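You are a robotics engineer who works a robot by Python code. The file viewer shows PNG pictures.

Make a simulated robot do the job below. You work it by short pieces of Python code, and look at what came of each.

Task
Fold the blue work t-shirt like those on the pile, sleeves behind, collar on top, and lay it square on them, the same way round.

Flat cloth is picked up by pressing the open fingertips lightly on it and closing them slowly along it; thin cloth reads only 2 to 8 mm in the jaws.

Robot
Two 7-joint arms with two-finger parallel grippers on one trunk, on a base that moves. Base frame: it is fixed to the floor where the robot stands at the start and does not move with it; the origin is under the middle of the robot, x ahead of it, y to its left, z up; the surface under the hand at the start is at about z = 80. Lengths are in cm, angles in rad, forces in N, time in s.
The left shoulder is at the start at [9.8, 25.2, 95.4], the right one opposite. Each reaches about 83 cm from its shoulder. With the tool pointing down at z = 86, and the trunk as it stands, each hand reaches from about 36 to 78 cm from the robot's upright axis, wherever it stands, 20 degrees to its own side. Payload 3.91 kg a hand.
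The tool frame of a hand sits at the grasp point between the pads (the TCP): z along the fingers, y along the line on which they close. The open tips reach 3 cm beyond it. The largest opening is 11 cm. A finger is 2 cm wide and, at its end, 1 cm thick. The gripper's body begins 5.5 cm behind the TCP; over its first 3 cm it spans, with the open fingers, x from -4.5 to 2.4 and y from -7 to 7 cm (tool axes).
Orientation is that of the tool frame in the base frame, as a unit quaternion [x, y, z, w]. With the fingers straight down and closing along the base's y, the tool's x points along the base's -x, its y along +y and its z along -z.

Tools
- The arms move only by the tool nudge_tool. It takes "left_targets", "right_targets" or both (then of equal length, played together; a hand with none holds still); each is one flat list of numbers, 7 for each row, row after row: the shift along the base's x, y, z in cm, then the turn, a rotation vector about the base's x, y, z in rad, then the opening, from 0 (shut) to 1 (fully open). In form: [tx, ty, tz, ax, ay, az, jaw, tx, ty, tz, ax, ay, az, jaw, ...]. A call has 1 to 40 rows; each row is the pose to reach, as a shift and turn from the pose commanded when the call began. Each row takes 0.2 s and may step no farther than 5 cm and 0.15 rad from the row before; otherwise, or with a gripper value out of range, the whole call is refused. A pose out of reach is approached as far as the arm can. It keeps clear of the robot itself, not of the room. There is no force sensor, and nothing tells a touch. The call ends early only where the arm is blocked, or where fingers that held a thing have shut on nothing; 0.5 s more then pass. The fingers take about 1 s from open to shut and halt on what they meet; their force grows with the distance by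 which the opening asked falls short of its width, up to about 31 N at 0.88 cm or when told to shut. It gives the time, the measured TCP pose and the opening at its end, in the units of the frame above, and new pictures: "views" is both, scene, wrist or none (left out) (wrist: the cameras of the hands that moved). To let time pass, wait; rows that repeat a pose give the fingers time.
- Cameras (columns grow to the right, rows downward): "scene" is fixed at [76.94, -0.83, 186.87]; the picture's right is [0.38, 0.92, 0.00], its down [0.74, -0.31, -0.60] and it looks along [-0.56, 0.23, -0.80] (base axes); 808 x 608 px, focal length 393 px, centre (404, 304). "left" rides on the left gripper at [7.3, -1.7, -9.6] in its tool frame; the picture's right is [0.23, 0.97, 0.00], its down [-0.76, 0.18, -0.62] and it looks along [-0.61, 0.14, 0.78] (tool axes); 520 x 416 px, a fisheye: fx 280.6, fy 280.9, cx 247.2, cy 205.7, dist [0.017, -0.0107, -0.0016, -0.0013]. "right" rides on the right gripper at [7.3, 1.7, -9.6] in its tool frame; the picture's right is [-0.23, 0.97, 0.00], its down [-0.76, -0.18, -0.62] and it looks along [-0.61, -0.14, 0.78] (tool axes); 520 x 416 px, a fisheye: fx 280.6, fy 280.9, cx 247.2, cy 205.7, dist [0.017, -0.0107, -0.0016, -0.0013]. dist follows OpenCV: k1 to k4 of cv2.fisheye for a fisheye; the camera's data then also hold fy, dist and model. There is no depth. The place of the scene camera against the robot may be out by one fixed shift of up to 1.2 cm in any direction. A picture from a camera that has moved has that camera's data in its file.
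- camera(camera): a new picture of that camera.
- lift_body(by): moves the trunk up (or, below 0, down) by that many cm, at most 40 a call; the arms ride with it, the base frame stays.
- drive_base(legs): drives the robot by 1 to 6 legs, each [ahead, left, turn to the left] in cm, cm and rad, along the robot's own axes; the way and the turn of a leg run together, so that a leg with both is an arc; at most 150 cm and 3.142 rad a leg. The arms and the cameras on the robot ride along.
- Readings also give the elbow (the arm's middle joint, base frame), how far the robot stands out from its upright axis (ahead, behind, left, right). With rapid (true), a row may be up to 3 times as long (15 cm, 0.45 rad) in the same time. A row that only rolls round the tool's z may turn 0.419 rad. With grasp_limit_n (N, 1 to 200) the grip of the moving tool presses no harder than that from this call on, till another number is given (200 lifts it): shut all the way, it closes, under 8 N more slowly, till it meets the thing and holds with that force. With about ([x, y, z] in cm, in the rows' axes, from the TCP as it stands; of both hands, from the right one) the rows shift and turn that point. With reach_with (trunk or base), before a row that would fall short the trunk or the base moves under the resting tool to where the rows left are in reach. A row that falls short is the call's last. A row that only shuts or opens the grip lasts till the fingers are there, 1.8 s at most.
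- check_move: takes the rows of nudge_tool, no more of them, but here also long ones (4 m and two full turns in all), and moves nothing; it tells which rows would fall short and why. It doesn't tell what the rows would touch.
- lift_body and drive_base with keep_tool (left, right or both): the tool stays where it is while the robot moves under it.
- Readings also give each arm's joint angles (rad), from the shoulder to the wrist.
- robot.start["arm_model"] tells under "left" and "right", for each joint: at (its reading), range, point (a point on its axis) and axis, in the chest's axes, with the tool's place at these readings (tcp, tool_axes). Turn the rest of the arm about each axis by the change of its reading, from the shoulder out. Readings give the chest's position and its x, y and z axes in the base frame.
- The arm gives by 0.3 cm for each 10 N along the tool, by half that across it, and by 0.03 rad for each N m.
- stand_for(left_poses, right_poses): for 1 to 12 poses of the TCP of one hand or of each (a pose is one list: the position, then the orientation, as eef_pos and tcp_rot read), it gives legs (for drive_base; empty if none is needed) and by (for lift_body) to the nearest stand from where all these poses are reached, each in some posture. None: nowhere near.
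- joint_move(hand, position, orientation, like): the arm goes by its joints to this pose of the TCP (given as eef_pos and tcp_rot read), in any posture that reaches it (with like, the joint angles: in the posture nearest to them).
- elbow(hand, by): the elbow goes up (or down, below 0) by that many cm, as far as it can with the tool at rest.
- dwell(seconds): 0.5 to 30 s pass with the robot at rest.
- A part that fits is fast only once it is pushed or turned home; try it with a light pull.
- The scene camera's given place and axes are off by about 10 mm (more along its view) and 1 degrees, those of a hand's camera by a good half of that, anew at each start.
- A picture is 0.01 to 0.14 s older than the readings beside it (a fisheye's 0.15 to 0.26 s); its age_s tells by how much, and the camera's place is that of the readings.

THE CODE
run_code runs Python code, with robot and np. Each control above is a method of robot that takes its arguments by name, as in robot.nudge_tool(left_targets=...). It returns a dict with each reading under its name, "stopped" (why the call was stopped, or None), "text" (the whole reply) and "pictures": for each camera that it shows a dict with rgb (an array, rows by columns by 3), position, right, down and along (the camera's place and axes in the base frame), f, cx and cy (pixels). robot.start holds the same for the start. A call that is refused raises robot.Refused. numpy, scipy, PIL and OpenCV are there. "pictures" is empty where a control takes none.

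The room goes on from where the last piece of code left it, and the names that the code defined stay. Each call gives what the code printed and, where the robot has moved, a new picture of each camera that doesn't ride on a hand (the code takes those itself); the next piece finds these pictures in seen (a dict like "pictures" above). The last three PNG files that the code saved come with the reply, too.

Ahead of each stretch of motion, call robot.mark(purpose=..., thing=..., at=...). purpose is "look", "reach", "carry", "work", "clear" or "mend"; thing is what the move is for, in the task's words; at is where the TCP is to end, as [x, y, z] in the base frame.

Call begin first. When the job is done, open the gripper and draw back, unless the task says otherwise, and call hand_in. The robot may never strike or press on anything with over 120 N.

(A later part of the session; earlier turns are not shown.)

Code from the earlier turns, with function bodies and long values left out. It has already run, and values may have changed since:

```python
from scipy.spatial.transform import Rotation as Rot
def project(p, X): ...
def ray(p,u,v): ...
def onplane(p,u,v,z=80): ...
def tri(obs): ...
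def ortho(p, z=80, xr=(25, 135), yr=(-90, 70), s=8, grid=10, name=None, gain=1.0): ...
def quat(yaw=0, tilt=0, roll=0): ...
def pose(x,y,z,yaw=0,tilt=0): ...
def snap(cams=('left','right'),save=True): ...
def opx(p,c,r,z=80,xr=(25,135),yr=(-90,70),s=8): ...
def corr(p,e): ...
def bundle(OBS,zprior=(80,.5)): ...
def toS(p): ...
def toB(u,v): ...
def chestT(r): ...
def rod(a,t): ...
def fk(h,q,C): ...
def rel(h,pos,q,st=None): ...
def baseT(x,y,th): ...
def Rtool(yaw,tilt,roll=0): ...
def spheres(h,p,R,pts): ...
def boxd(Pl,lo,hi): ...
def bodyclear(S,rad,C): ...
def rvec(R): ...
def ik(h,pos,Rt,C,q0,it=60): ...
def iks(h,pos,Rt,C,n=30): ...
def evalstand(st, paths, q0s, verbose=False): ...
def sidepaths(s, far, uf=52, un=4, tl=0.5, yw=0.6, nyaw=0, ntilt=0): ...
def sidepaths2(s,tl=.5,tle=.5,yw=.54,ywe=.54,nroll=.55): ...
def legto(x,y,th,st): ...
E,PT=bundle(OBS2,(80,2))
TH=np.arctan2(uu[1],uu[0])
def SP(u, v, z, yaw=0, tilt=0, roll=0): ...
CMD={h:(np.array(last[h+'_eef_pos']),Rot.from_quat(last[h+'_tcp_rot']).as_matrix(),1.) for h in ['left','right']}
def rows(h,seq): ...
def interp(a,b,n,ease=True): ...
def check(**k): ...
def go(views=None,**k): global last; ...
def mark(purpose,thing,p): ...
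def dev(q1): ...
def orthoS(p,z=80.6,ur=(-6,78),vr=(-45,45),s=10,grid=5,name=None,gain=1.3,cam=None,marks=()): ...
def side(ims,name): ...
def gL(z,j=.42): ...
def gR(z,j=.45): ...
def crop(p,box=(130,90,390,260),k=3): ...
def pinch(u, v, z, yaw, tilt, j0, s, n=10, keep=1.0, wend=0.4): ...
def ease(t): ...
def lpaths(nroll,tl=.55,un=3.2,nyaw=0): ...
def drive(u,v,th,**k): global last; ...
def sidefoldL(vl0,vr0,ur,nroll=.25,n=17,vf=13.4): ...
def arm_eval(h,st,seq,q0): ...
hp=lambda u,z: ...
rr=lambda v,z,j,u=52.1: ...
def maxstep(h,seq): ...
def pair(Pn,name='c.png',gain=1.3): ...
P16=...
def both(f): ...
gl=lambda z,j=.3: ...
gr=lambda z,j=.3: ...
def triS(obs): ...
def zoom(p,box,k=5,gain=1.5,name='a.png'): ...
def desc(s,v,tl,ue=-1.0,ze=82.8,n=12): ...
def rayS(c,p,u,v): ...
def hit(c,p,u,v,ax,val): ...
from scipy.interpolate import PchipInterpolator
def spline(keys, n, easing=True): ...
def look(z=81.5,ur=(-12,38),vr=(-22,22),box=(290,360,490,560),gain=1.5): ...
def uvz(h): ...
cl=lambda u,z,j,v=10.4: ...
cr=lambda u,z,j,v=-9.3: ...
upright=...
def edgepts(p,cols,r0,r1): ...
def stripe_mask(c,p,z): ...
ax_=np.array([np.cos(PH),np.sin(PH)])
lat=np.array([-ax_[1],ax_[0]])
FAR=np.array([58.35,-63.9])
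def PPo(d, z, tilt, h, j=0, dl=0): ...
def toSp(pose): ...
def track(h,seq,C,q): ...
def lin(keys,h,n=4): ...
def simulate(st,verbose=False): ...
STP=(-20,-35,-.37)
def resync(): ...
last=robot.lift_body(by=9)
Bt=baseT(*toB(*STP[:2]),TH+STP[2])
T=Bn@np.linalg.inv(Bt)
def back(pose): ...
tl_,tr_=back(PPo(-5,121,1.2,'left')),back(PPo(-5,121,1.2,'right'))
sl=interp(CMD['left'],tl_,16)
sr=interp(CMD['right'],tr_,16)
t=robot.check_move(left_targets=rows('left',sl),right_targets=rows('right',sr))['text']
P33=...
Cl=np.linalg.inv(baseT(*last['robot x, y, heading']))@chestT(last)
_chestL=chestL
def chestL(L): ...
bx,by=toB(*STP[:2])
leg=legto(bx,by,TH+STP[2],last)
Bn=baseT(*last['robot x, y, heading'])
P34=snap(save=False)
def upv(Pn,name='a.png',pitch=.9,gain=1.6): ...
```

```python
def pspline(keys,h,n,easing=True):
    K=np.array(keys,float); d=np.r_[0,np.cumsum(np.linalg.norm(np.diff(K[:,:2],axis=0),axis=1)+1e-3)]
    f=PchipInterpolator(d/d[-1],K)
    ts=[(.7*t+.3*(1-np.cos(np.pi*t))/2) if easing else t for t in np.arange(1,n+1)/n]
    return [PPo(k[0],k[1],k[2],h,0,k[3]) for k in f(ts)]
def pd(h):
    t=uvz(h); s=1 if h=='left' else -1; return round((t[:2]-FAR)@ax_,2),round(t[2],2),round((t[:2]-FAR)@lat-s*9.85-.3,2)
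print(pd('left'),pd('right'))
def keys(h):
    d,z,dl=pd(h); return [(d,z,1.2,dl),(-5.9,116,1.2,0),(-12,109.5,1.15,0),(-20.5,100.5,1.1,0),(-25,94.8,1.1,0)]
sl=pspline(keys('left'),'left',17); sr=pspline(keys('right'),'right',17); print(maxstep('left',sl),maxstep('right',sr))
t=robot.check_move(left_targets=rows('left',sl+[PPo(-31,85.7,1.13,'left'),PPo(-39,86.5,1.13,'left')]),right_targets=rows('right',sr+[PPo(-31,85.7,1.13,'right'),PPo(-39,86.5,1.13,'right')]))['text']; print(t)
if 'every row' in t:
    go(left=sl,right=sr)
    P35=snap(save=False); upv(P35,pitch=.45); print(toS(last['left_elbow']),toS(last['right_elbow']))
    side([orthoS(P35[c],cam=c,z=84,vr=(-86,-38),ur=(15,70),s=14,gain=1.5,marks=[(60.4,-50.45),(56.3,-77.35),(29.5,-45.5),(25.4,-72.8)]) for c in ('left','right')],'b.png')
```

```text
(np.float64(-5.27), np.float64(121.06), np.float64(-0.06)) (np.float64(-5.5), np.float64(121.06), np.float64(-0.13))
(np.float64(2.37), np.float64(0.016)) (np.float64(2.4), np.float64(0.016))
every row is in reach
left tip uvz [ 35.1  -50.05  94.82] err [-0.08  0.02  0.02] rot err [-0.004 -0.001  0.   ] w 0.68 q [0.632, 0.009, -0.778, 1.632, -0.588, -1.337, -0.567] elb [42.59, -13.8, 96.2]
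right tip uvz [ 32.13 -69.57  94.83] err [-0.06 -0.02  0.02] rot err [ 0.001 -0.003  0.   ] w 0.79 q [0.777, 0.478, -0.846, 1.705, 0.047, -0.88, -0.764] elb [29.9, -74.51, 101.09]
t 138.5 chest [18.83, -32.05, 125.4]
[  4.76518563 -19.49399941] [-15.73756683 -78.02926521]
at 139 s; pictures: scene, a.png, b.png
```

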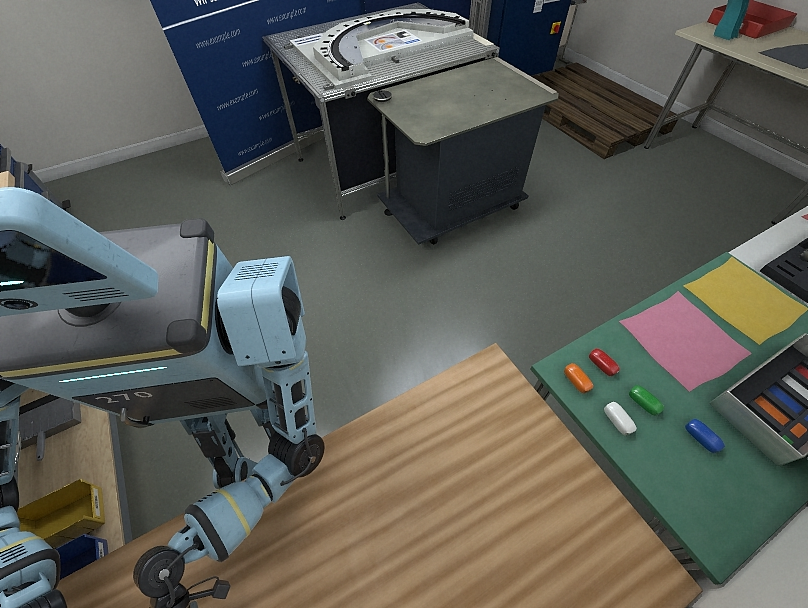

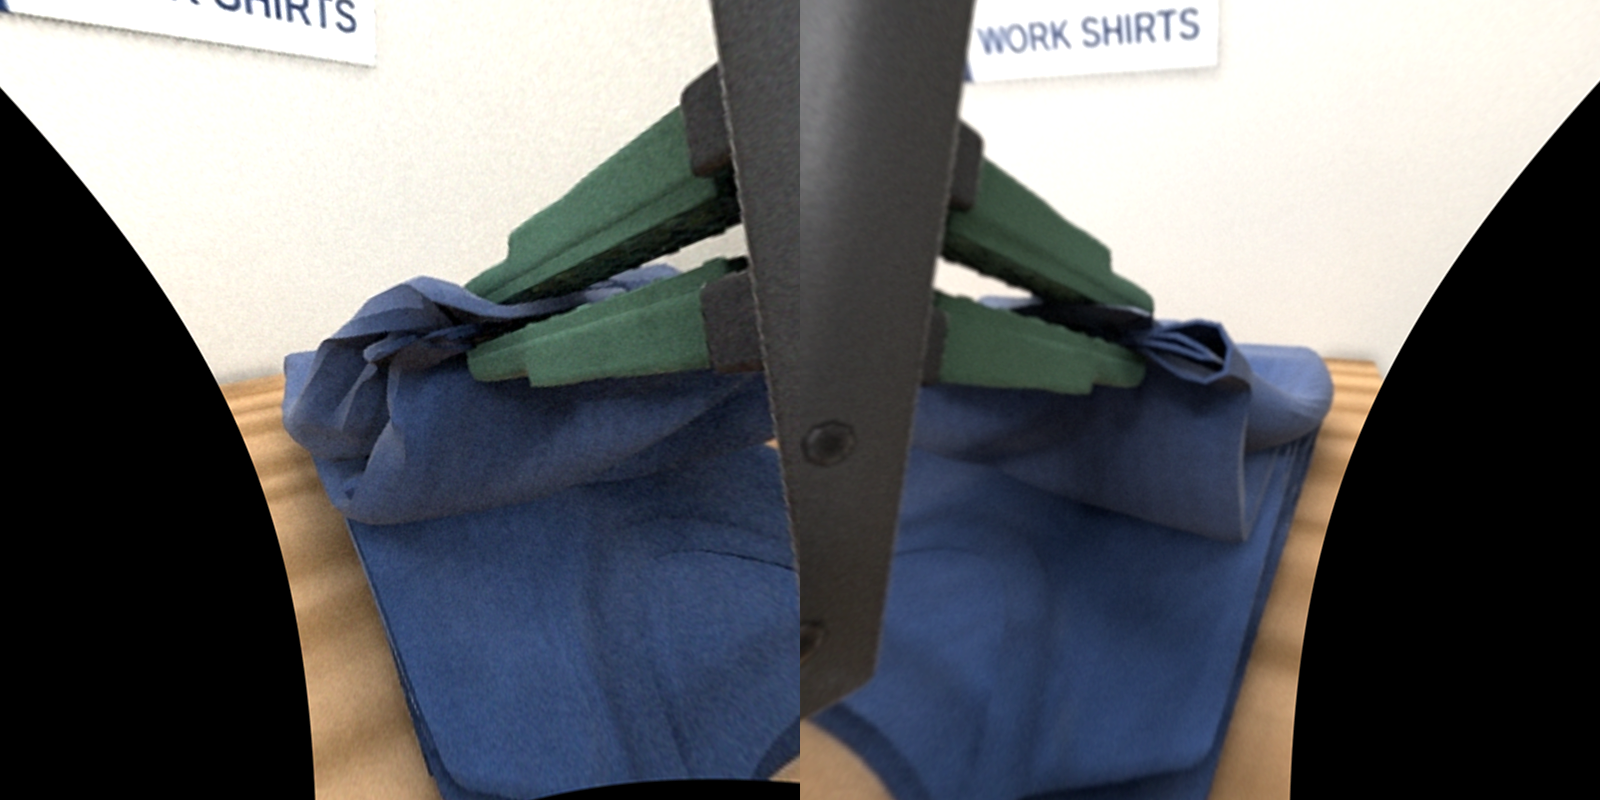

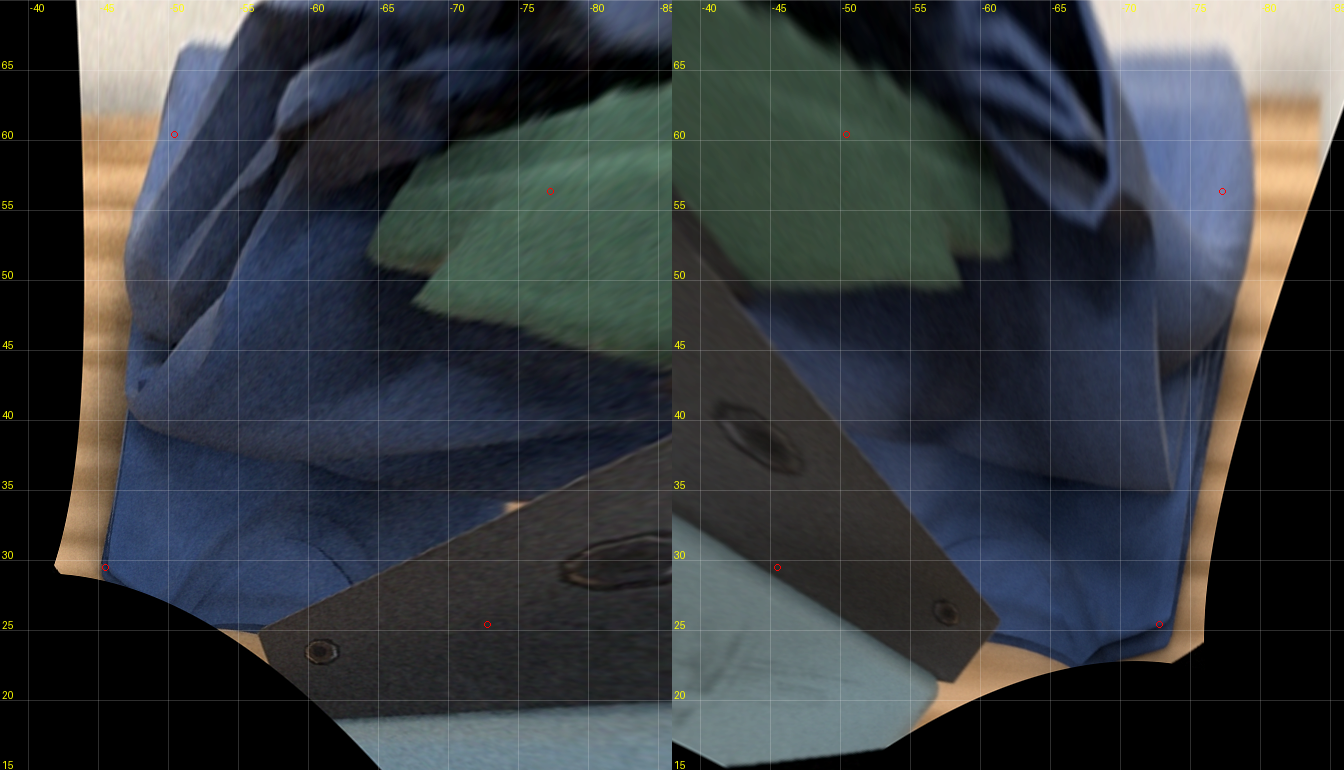

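```python
k=[(-25,94.8,1.1,0),(-29.2,89.5,1.12,0),(-31.5,86.0,1.13,0)]
sl=pspline(k,'left',6); sr=pspline(k,'right',6)
go(left=sl,right=sr)
P36=snap(save=False); upv(P36,pitch=.3); print(toS(last['left_elbow']),toS(last['right_elbow']))
pmk=[(60.4,-50.45),(56.3,-77.35),(29.5,-45.5),(25.4,-72.8)]
side([orthoS(P36[c],cam=c,z=84,vr=(-86,-38),ur=(15,70),s=14,gain=1.5,marks=pmk) for c in ('left','right')],'b.png')
```

```text
left tip uvz [ 28.67 -49.05  86.1 ] err [-0.09  0.03  0.1 ] rot err [-0.002 -0.    -0.   ] w 0.68 q [0.443, 0.037, -0.89, 1.588, -0.798, -1.25, -0.347] elb [37.01, -11.8, 93.49]
right tip uvz [ 25.77 -68.54  86.18] err [-0.    0.02  0.18] rot err [ 0.002 -0.001  0.002] w 0.79 q [0.504, 0.51, -0.815, 1.733, -0.237, -0.712, -0.621] elb [22.69, -73.69, 97.3]
t 140.3 chest [18.81, -32.03, 125.4]
[ -0.50615993 -16.78303721] [-22.77894053 -76.27553879]
at 141 s; pictures: scene, a.png, b.png
```

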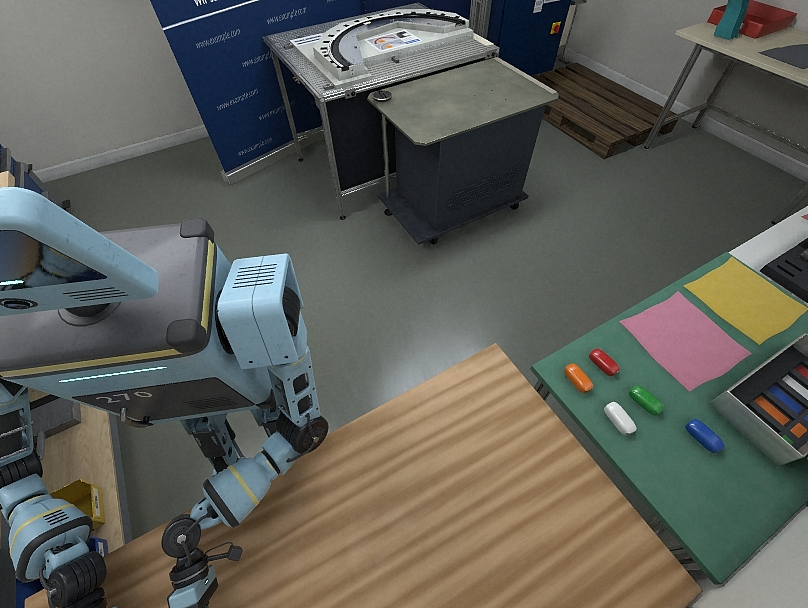

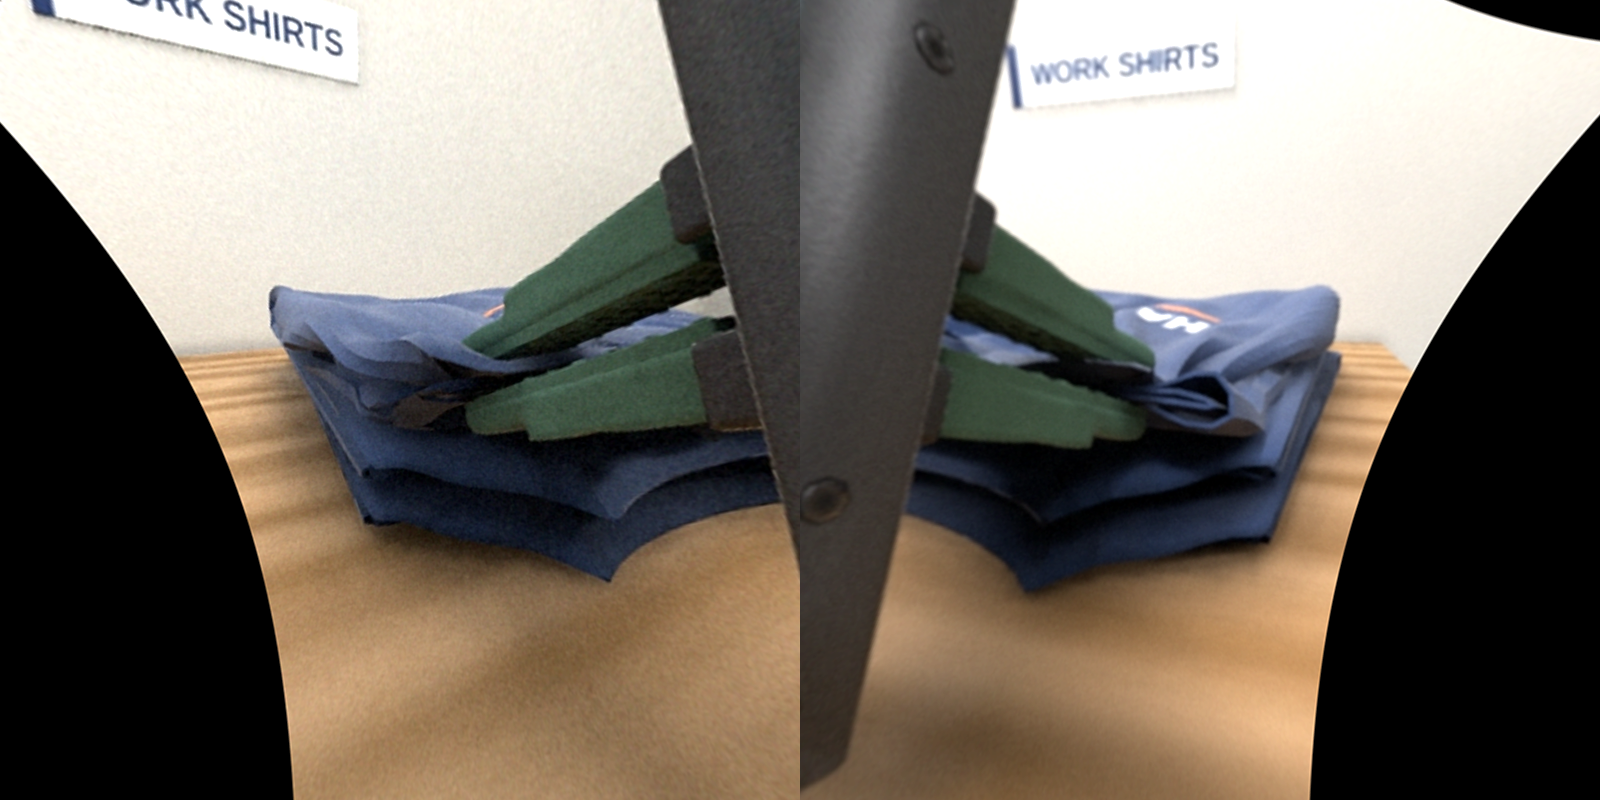

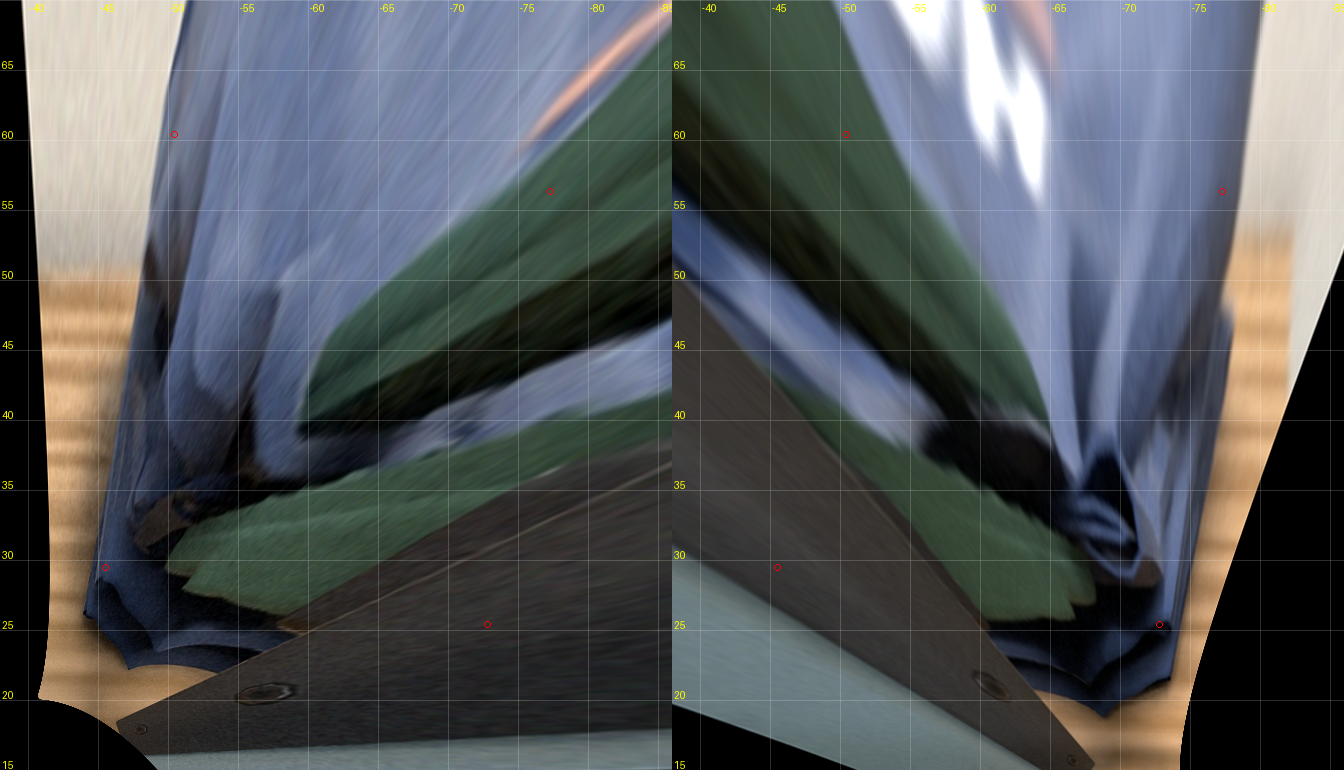

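```python
def uppx(p,c,x,y,pitch,W=800,H=800,f=420):
    yaw=-.152+(-.35 if c=='left' else .35); q=corr(p,E[c]); Rv=rod([0,0,1],TH+yaw)@rod([0,1,0],pitch)
    return project(q,q['position']+50*Rv@np.array([1,-(x-W/2)/f,-(y-H/2)/f]))
def inP(X): return np.round([(X[:2]-FAR)@ax_,(X[:2]-FAR)@lat,X[2]],1)
def tp(*obs):
    X,res=triS([(c,p,*uppx(p,c,x,y,pt)) for c,p,x,y,pt in obs]); return inP(X),res
print('far left',tp(('left',P35['left'],288,356,.45),('left',P36['left'],277,287,.3)))
print('far right',tp(('right',P35['right'],515,348,.45),('right',P36['right'],527,286,.3)))
print('pile corner L',tp(('left',P35['left'],438,775,.45),('left',P36['left'],365,470,.3)))
print('pile corner R',tp(('right',P35['right'],405,770,.45),('right',P36['right'],476,468,.3)))
side([upright(P36['left'],'left',yaw=-.152-.2,pitch=.2,W=800,H=600,f=1000,gain=1.8),upright(P36['right'],'right',yaw=-.152+.2,pitch=.2,W=800,H=600,f=1000,gain=1.8)],'a.png')
side([upright(P35['left'],'left',yaw=-.152-.2,pitch=.5,W=800,H=600,f=1000,gain=1.8),upright(P35['right'],'right',yaw=-.152+.2,pitch=.5,W=800,H=600,f=1000,gain=1.8)],'b.png')
```

```text
far left (array([-6.7, 14.5, 88.3]), [array([-0.6,  1.9]), array([ 0.6, -1.6])])
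far right (array([ -5.6, -14.2,  89. ]), [array([0.3, 1.1]), array([-0.3, -1. ])])
pile corner L (array([-30.9,  13.8,  83.3]), [array([ 0. , -0.3]), array([-0. ,  0.3])])
pile corner R (array([-31.1, -14.6,  84.1]), [array([-0.1, -1.1]), array([0.2, 1.2])])
at 141 s; pictures: a.png, b.png
```

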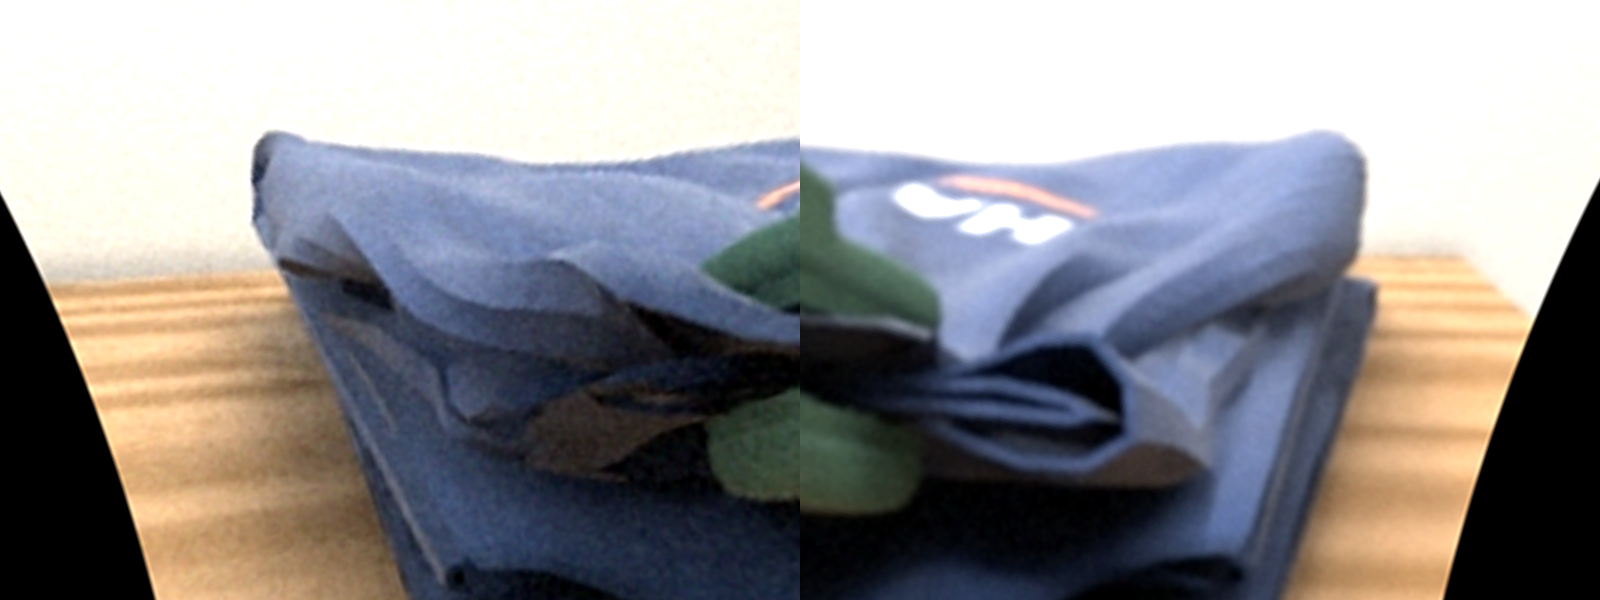

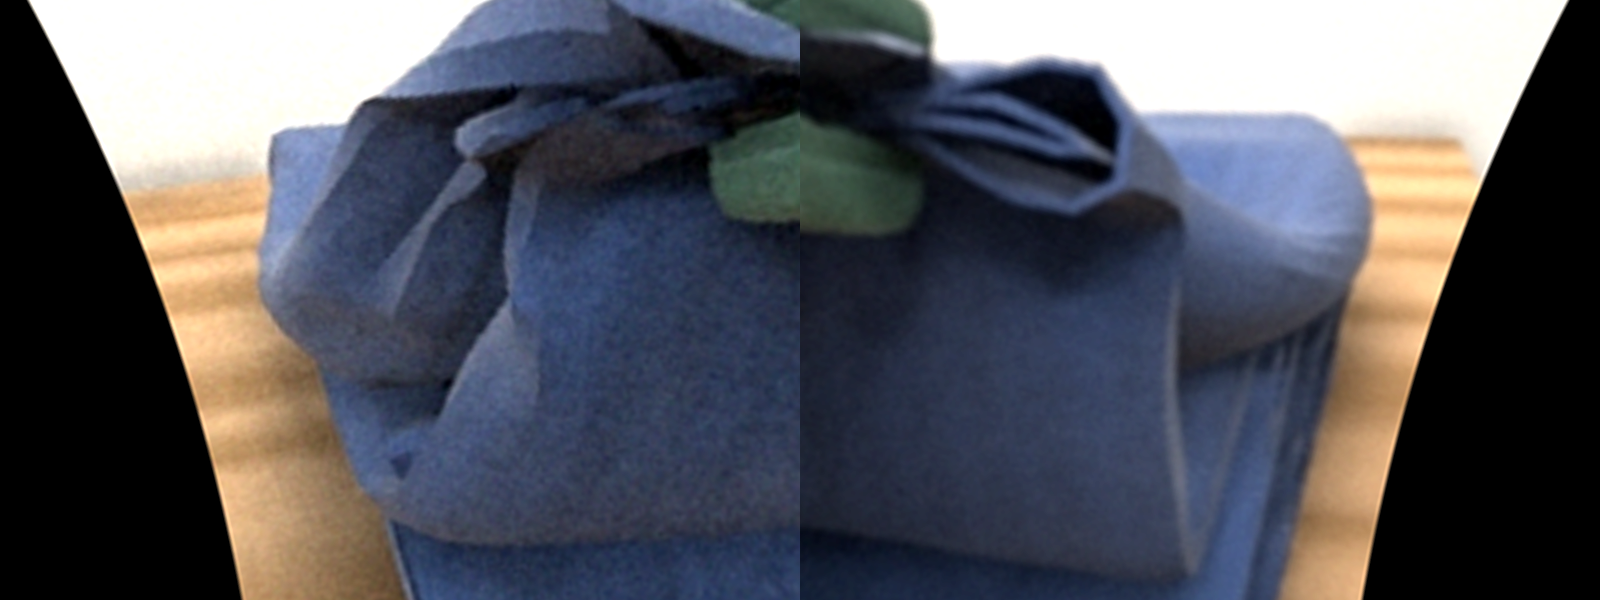

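```python
def rel_seq(h):
    s=[PPo(-31.4,86.05,1.13,h,.14),PPo(-31.3,86.25,1.13,h,.22),PPo(-31.2,86.5,1.13,h,.3),PPo(-31.2,86.7,1.13,h,.36),
       PPo(-32.3,86.6,1.13,h,.36),PPo(-34,86.5,1.13,h,.36),PPo(-36,86.5,1.13,h,.36),PPo(-38,86.7,1.13,h,.36),PPo(-40,87.5,1.12,h,.36)]
    return s
sl,sr=rel_seq('left'),rel_seq('right')
t=robot.check_move(left_targets=rows('left',sl),right_targets=rows('right',sr))['text']; print(t)
if 'every row' in t:
    mark('clear','folded blue work t-shirt',sr[-1][0])
    go(left=sl,right=sr)
    P37=snap(save=False); print(toS(last['left_elbow']),toS(last['right_elbow']))
    side([upright(P37['left'],'left',yaw=-.152-.45,pitch=.25,W=800,H=600,f=600,gain=1.8),upright(P37['right'],'right',yaw=-.152+.45,pitch=.25,W=800,H=600,f=600,gain=1.8)],'a.png')
```

```text
every row is in reach
left tip uvz [ 20.29 -47.76  87.53] err [-0.06  0.05  0.02] rot err [ 0.    -0.003 -0.004] w 3.92 q [0.302, 0.049, -0.995, 1.798, -0.906, -1.4, -0.377] elb [32.38, -10.42, 92.2]
right tip uvz [ 17.3  -67.23  87.57] err [-0.08  0.04  0.05] rot err [-0.003 -0.006  0.002] w 3.92 q [0.297, 0.646, -0.773, 2.035, -0.316, -0.813, -0.579] elb [15.69, -76.1, 97.71]
t 143.2 chest [18.82, -32.05, 125.39]
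[ -4.91652215 -14.81072764] [-30.03354886 -77.75160045]
at 144 s; pictures: scene, a.png
```

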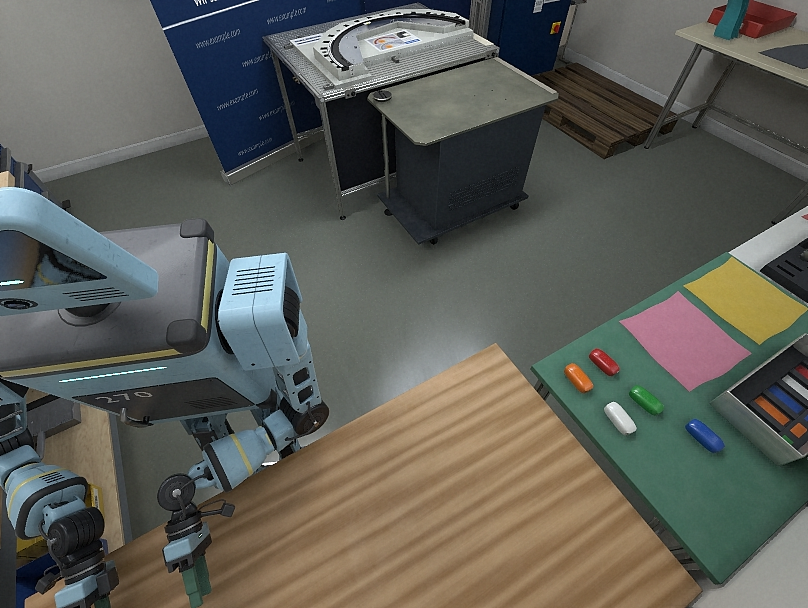

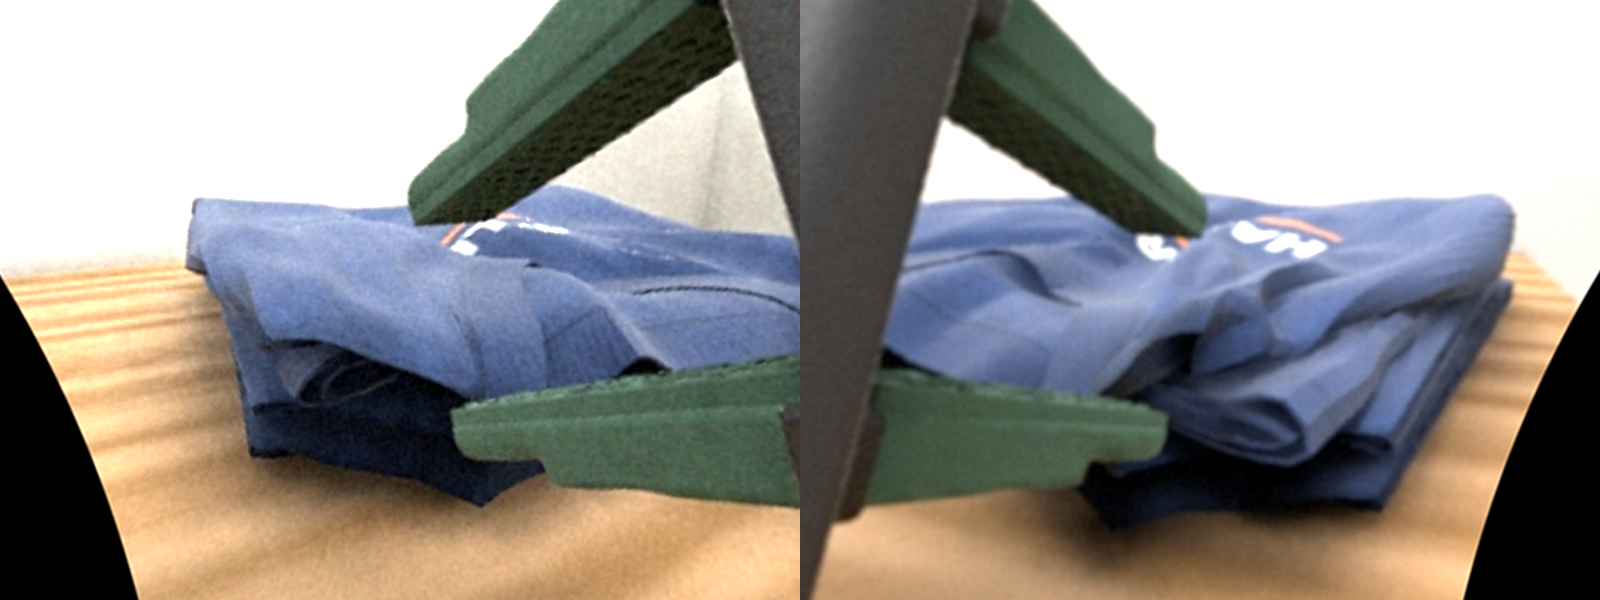

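```python
def up_seq(h):
    s=1 if h=='left' else -1
    a=PPo(-40,93,1.05,h,.55,s*.5); return interp(CMD[h],a,2,ease=False)+interp(a,PPo(-29,110,.55,h,1.,s*3),8)
sl,sr=up_seq('left'),up_seq('right'); print(maxstep('left',sl),maxstep('right',sr))
t=robot.check_move(left_targets=rows('left',sl),right_targets=rows('right',sr))['text']; print(t)
if 'every row' in t:
    mark('clear','folded blue work t-shirt',sr[-1][0])
    go(left=sl,right=sr)
    P38=snap(save=False); print(toS(last['left_elbow']),toS(last['right_elbow'])); pair(P38,gain=1.4)
    pmk2=pmk+[(24.7,-50.6),(22.4,-64.3)]
    side([orthoS(P38[c],cam=c,z=86,vr=(-86,-38),ur=(15,70),s=16,gain=1.6,marks=pmk2) for c in ('left','right')],'b.png')
```

```text
(np.float64(3.46), np.float64(0.079)) (np.float64(3.46), np.float64(0.079))
left hand would fall short: row 8, 9, 10 (row 8: the arm would meet the robot's body; short by 0.8 cm and 0.017 rad; another posture of the arm reaches the last pose; with reach_with the robot looks for a place from which the rows are in reach)
at 144 s; pictures: scene
```

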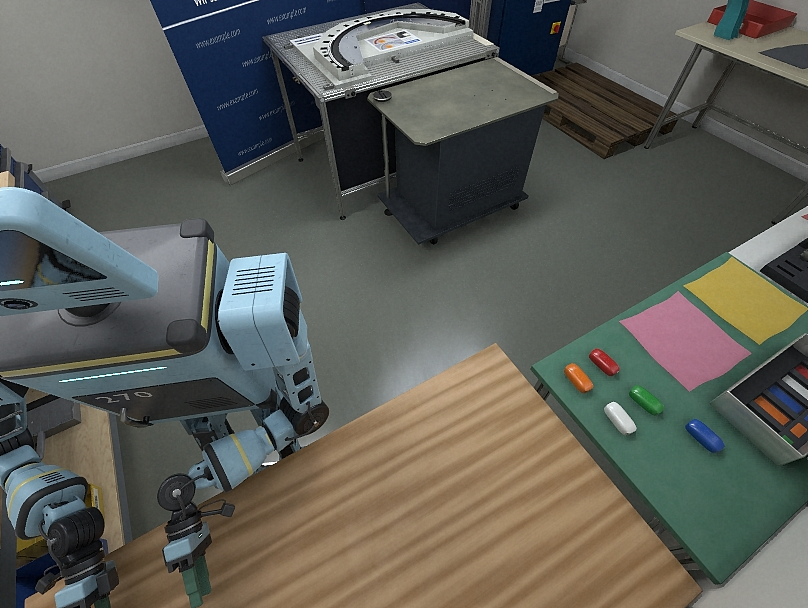

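```python
def up_seq(h,tl,dl,d=-28):
    s=1 if h=='left' else -1
    a=PPo(-40,93,1.06,h,.55,s*.7); return interp(CMD[h],a,2,ease=False)+interp(a,PPo(d,110,tl,h,1.,dl),8)
for tl,dl in ((.62,6),(.72,6),(.8,7)):
    sl,sr=up_seq('left',tl,dl),up_seq('right',.55,-3)
    t=robot.check_move(left_targets=rows('left',sl),right_targets=rows('right',sr))['text']; print(t[:120])
    if 'every row' in t: break
if 'every row' in t:
    mark('clear','folded blue work t-shirt',sr[-1][0])
    go(left=sl,right=sr)
    P38=snap(save=False); print(toS(last['left_elbow']),toS(last['right_elbow'])); pair(P38,gain=1.4)
    pmk2=pmk+[(24.7,-50.6),(22.4,-64.3)]
    side([orthoS(P38[c],cam=c,z=86,vr=(-86,-38),ur=(15,70),s=16,gain=1.6,marks=pmk2) for c in ('left','right')],'b.png')
```

```text
left hand would fall short: row 9, 10 (row 9: the arm would meet the robot's body; short by 0.9 cm and 0.017 rad; anothe
every row is in reach
left tip uvz [ 33.05 -43.65 110.08] err [-0.08  0.03  0.07] rot err [ 0.003 -0.003 -0.003] w 10.98 q [0.85, -0.185, -0.398, 1.93, -0.351, -2.009, -1.147] elb [47.02, -20.5, 101.51]
right tip uvz [ 28.72 -71.98 110.15] err [-0.06  0.07  0.15] rot err [ 0.002 -0.     0.003] w 11.02 q [1.248, 0.436, -0.71, 1.665, 0.768, -1.721, -1.045] elb [39.2, -75.71, 112.4]
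t 146.1 chest [18.82, -32.05, 125.39]
[  8.28312207 -26.71473505] [ -6.67364083 -80.43243925]
at 146 s; pictures: scene, c.png, b.png
```

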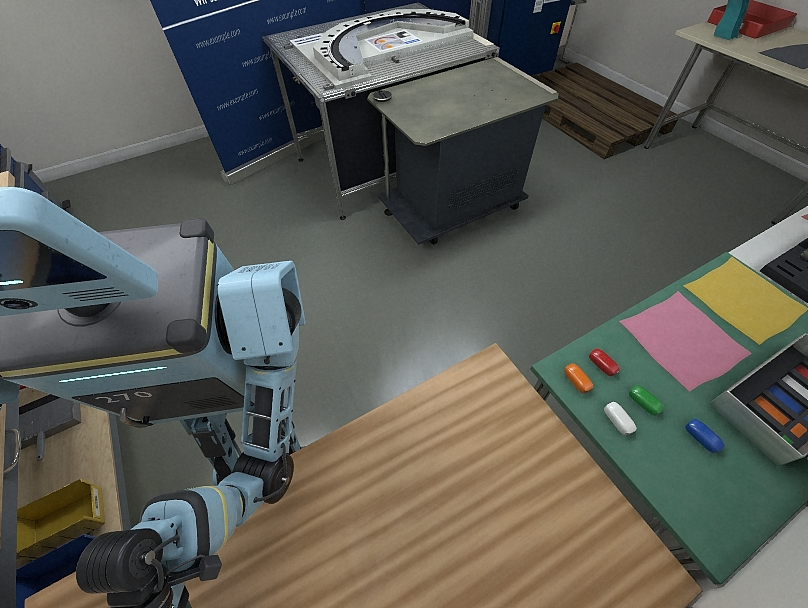

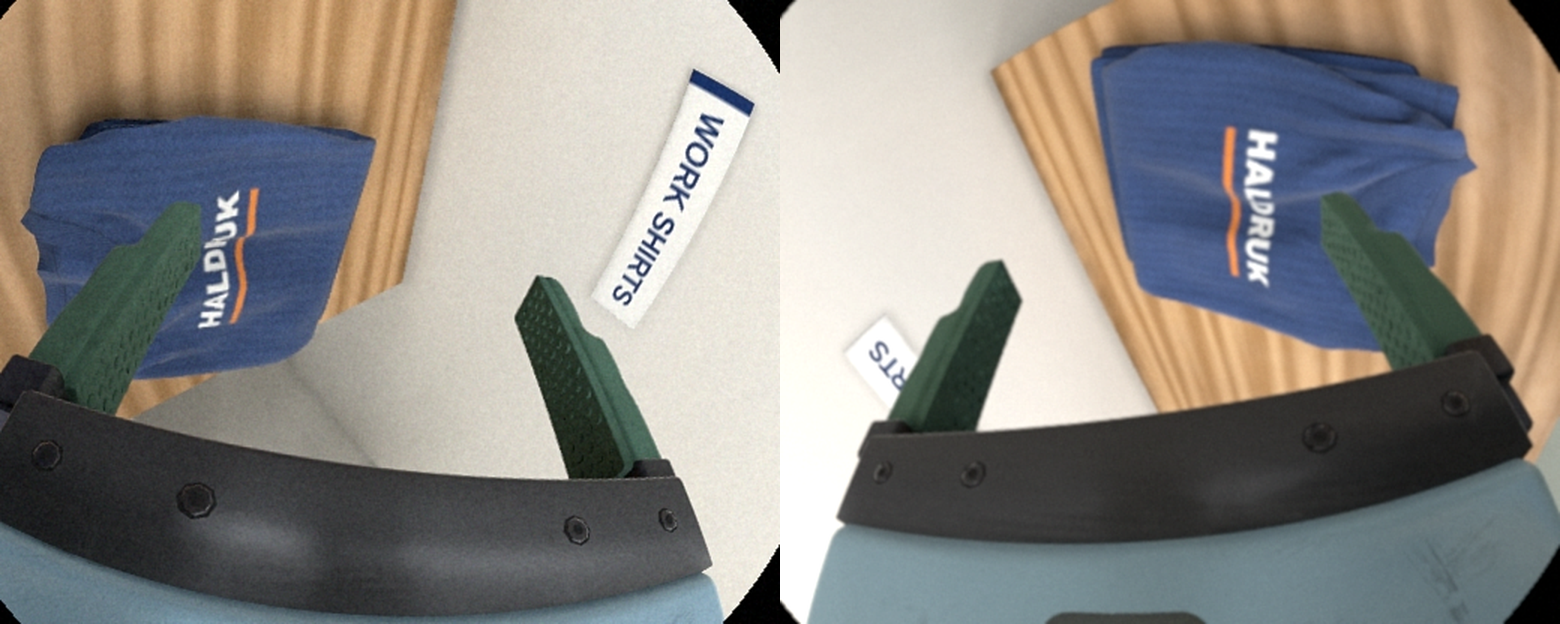

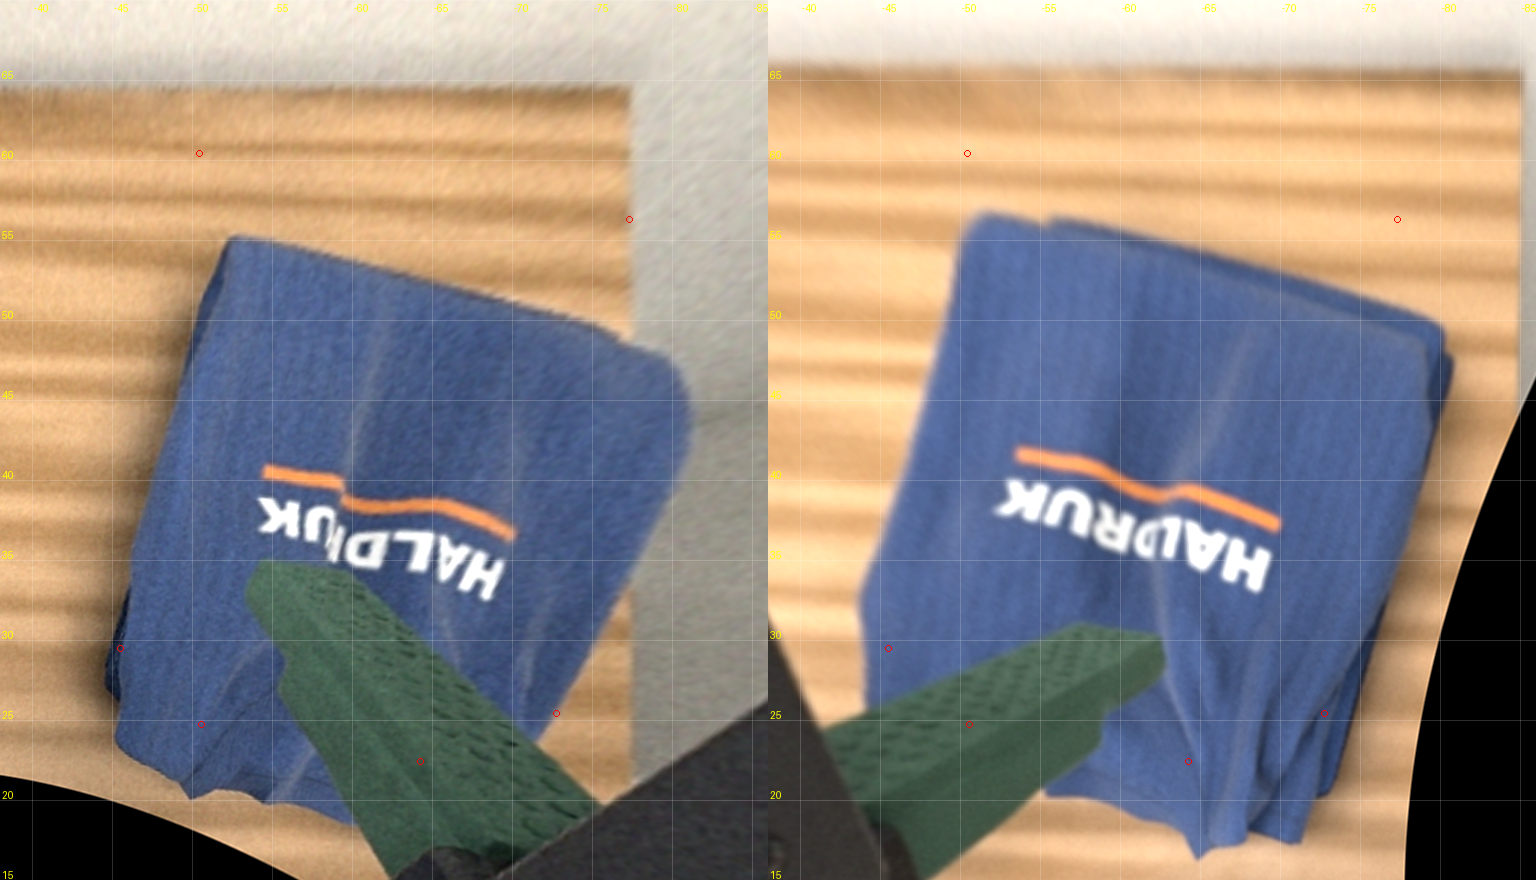

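```python
side([orthoS(p,cam=c,z=84,vr=(-84,-42),ur=(12,66),s=13,gain=1.8,marks=pmk) for c,p in (('right',P16['right']),('left',P38['left']),('right',P38['right']))],'a.png')
side([orthoS(p,cam=c,z=82,vr=(-84,-42),ur=(12,66),s=13,gain=1.8,marks=pmk) for c,p in (('right',P16['right']),('left',P38['left']),('right',P38['right']))],'b.png')
side([orthoS(p,cam=c,z=80.2,vr=(-90,-38),ur=(5,75),s=8,gain=1.8,marks=pmk) for c,p in (('right',P16['right']),('right',P36['right']),('right',P37['right']),('right',P38['right']))],'c.png')
print([rayS(c,P38[c],0,0)[0] for c in P38],rayS('right',P16['right'],0,0)[0])
```

```text
[array([ 25.00440525, -35.49535355, 117.97930769]), array([ 19.8284345 , -77.82056384, 120.44296017])] [ 28.10801677 -35.63501132 112.36249258]
at 146 s; pictures: a.png, b.png, c.png
```

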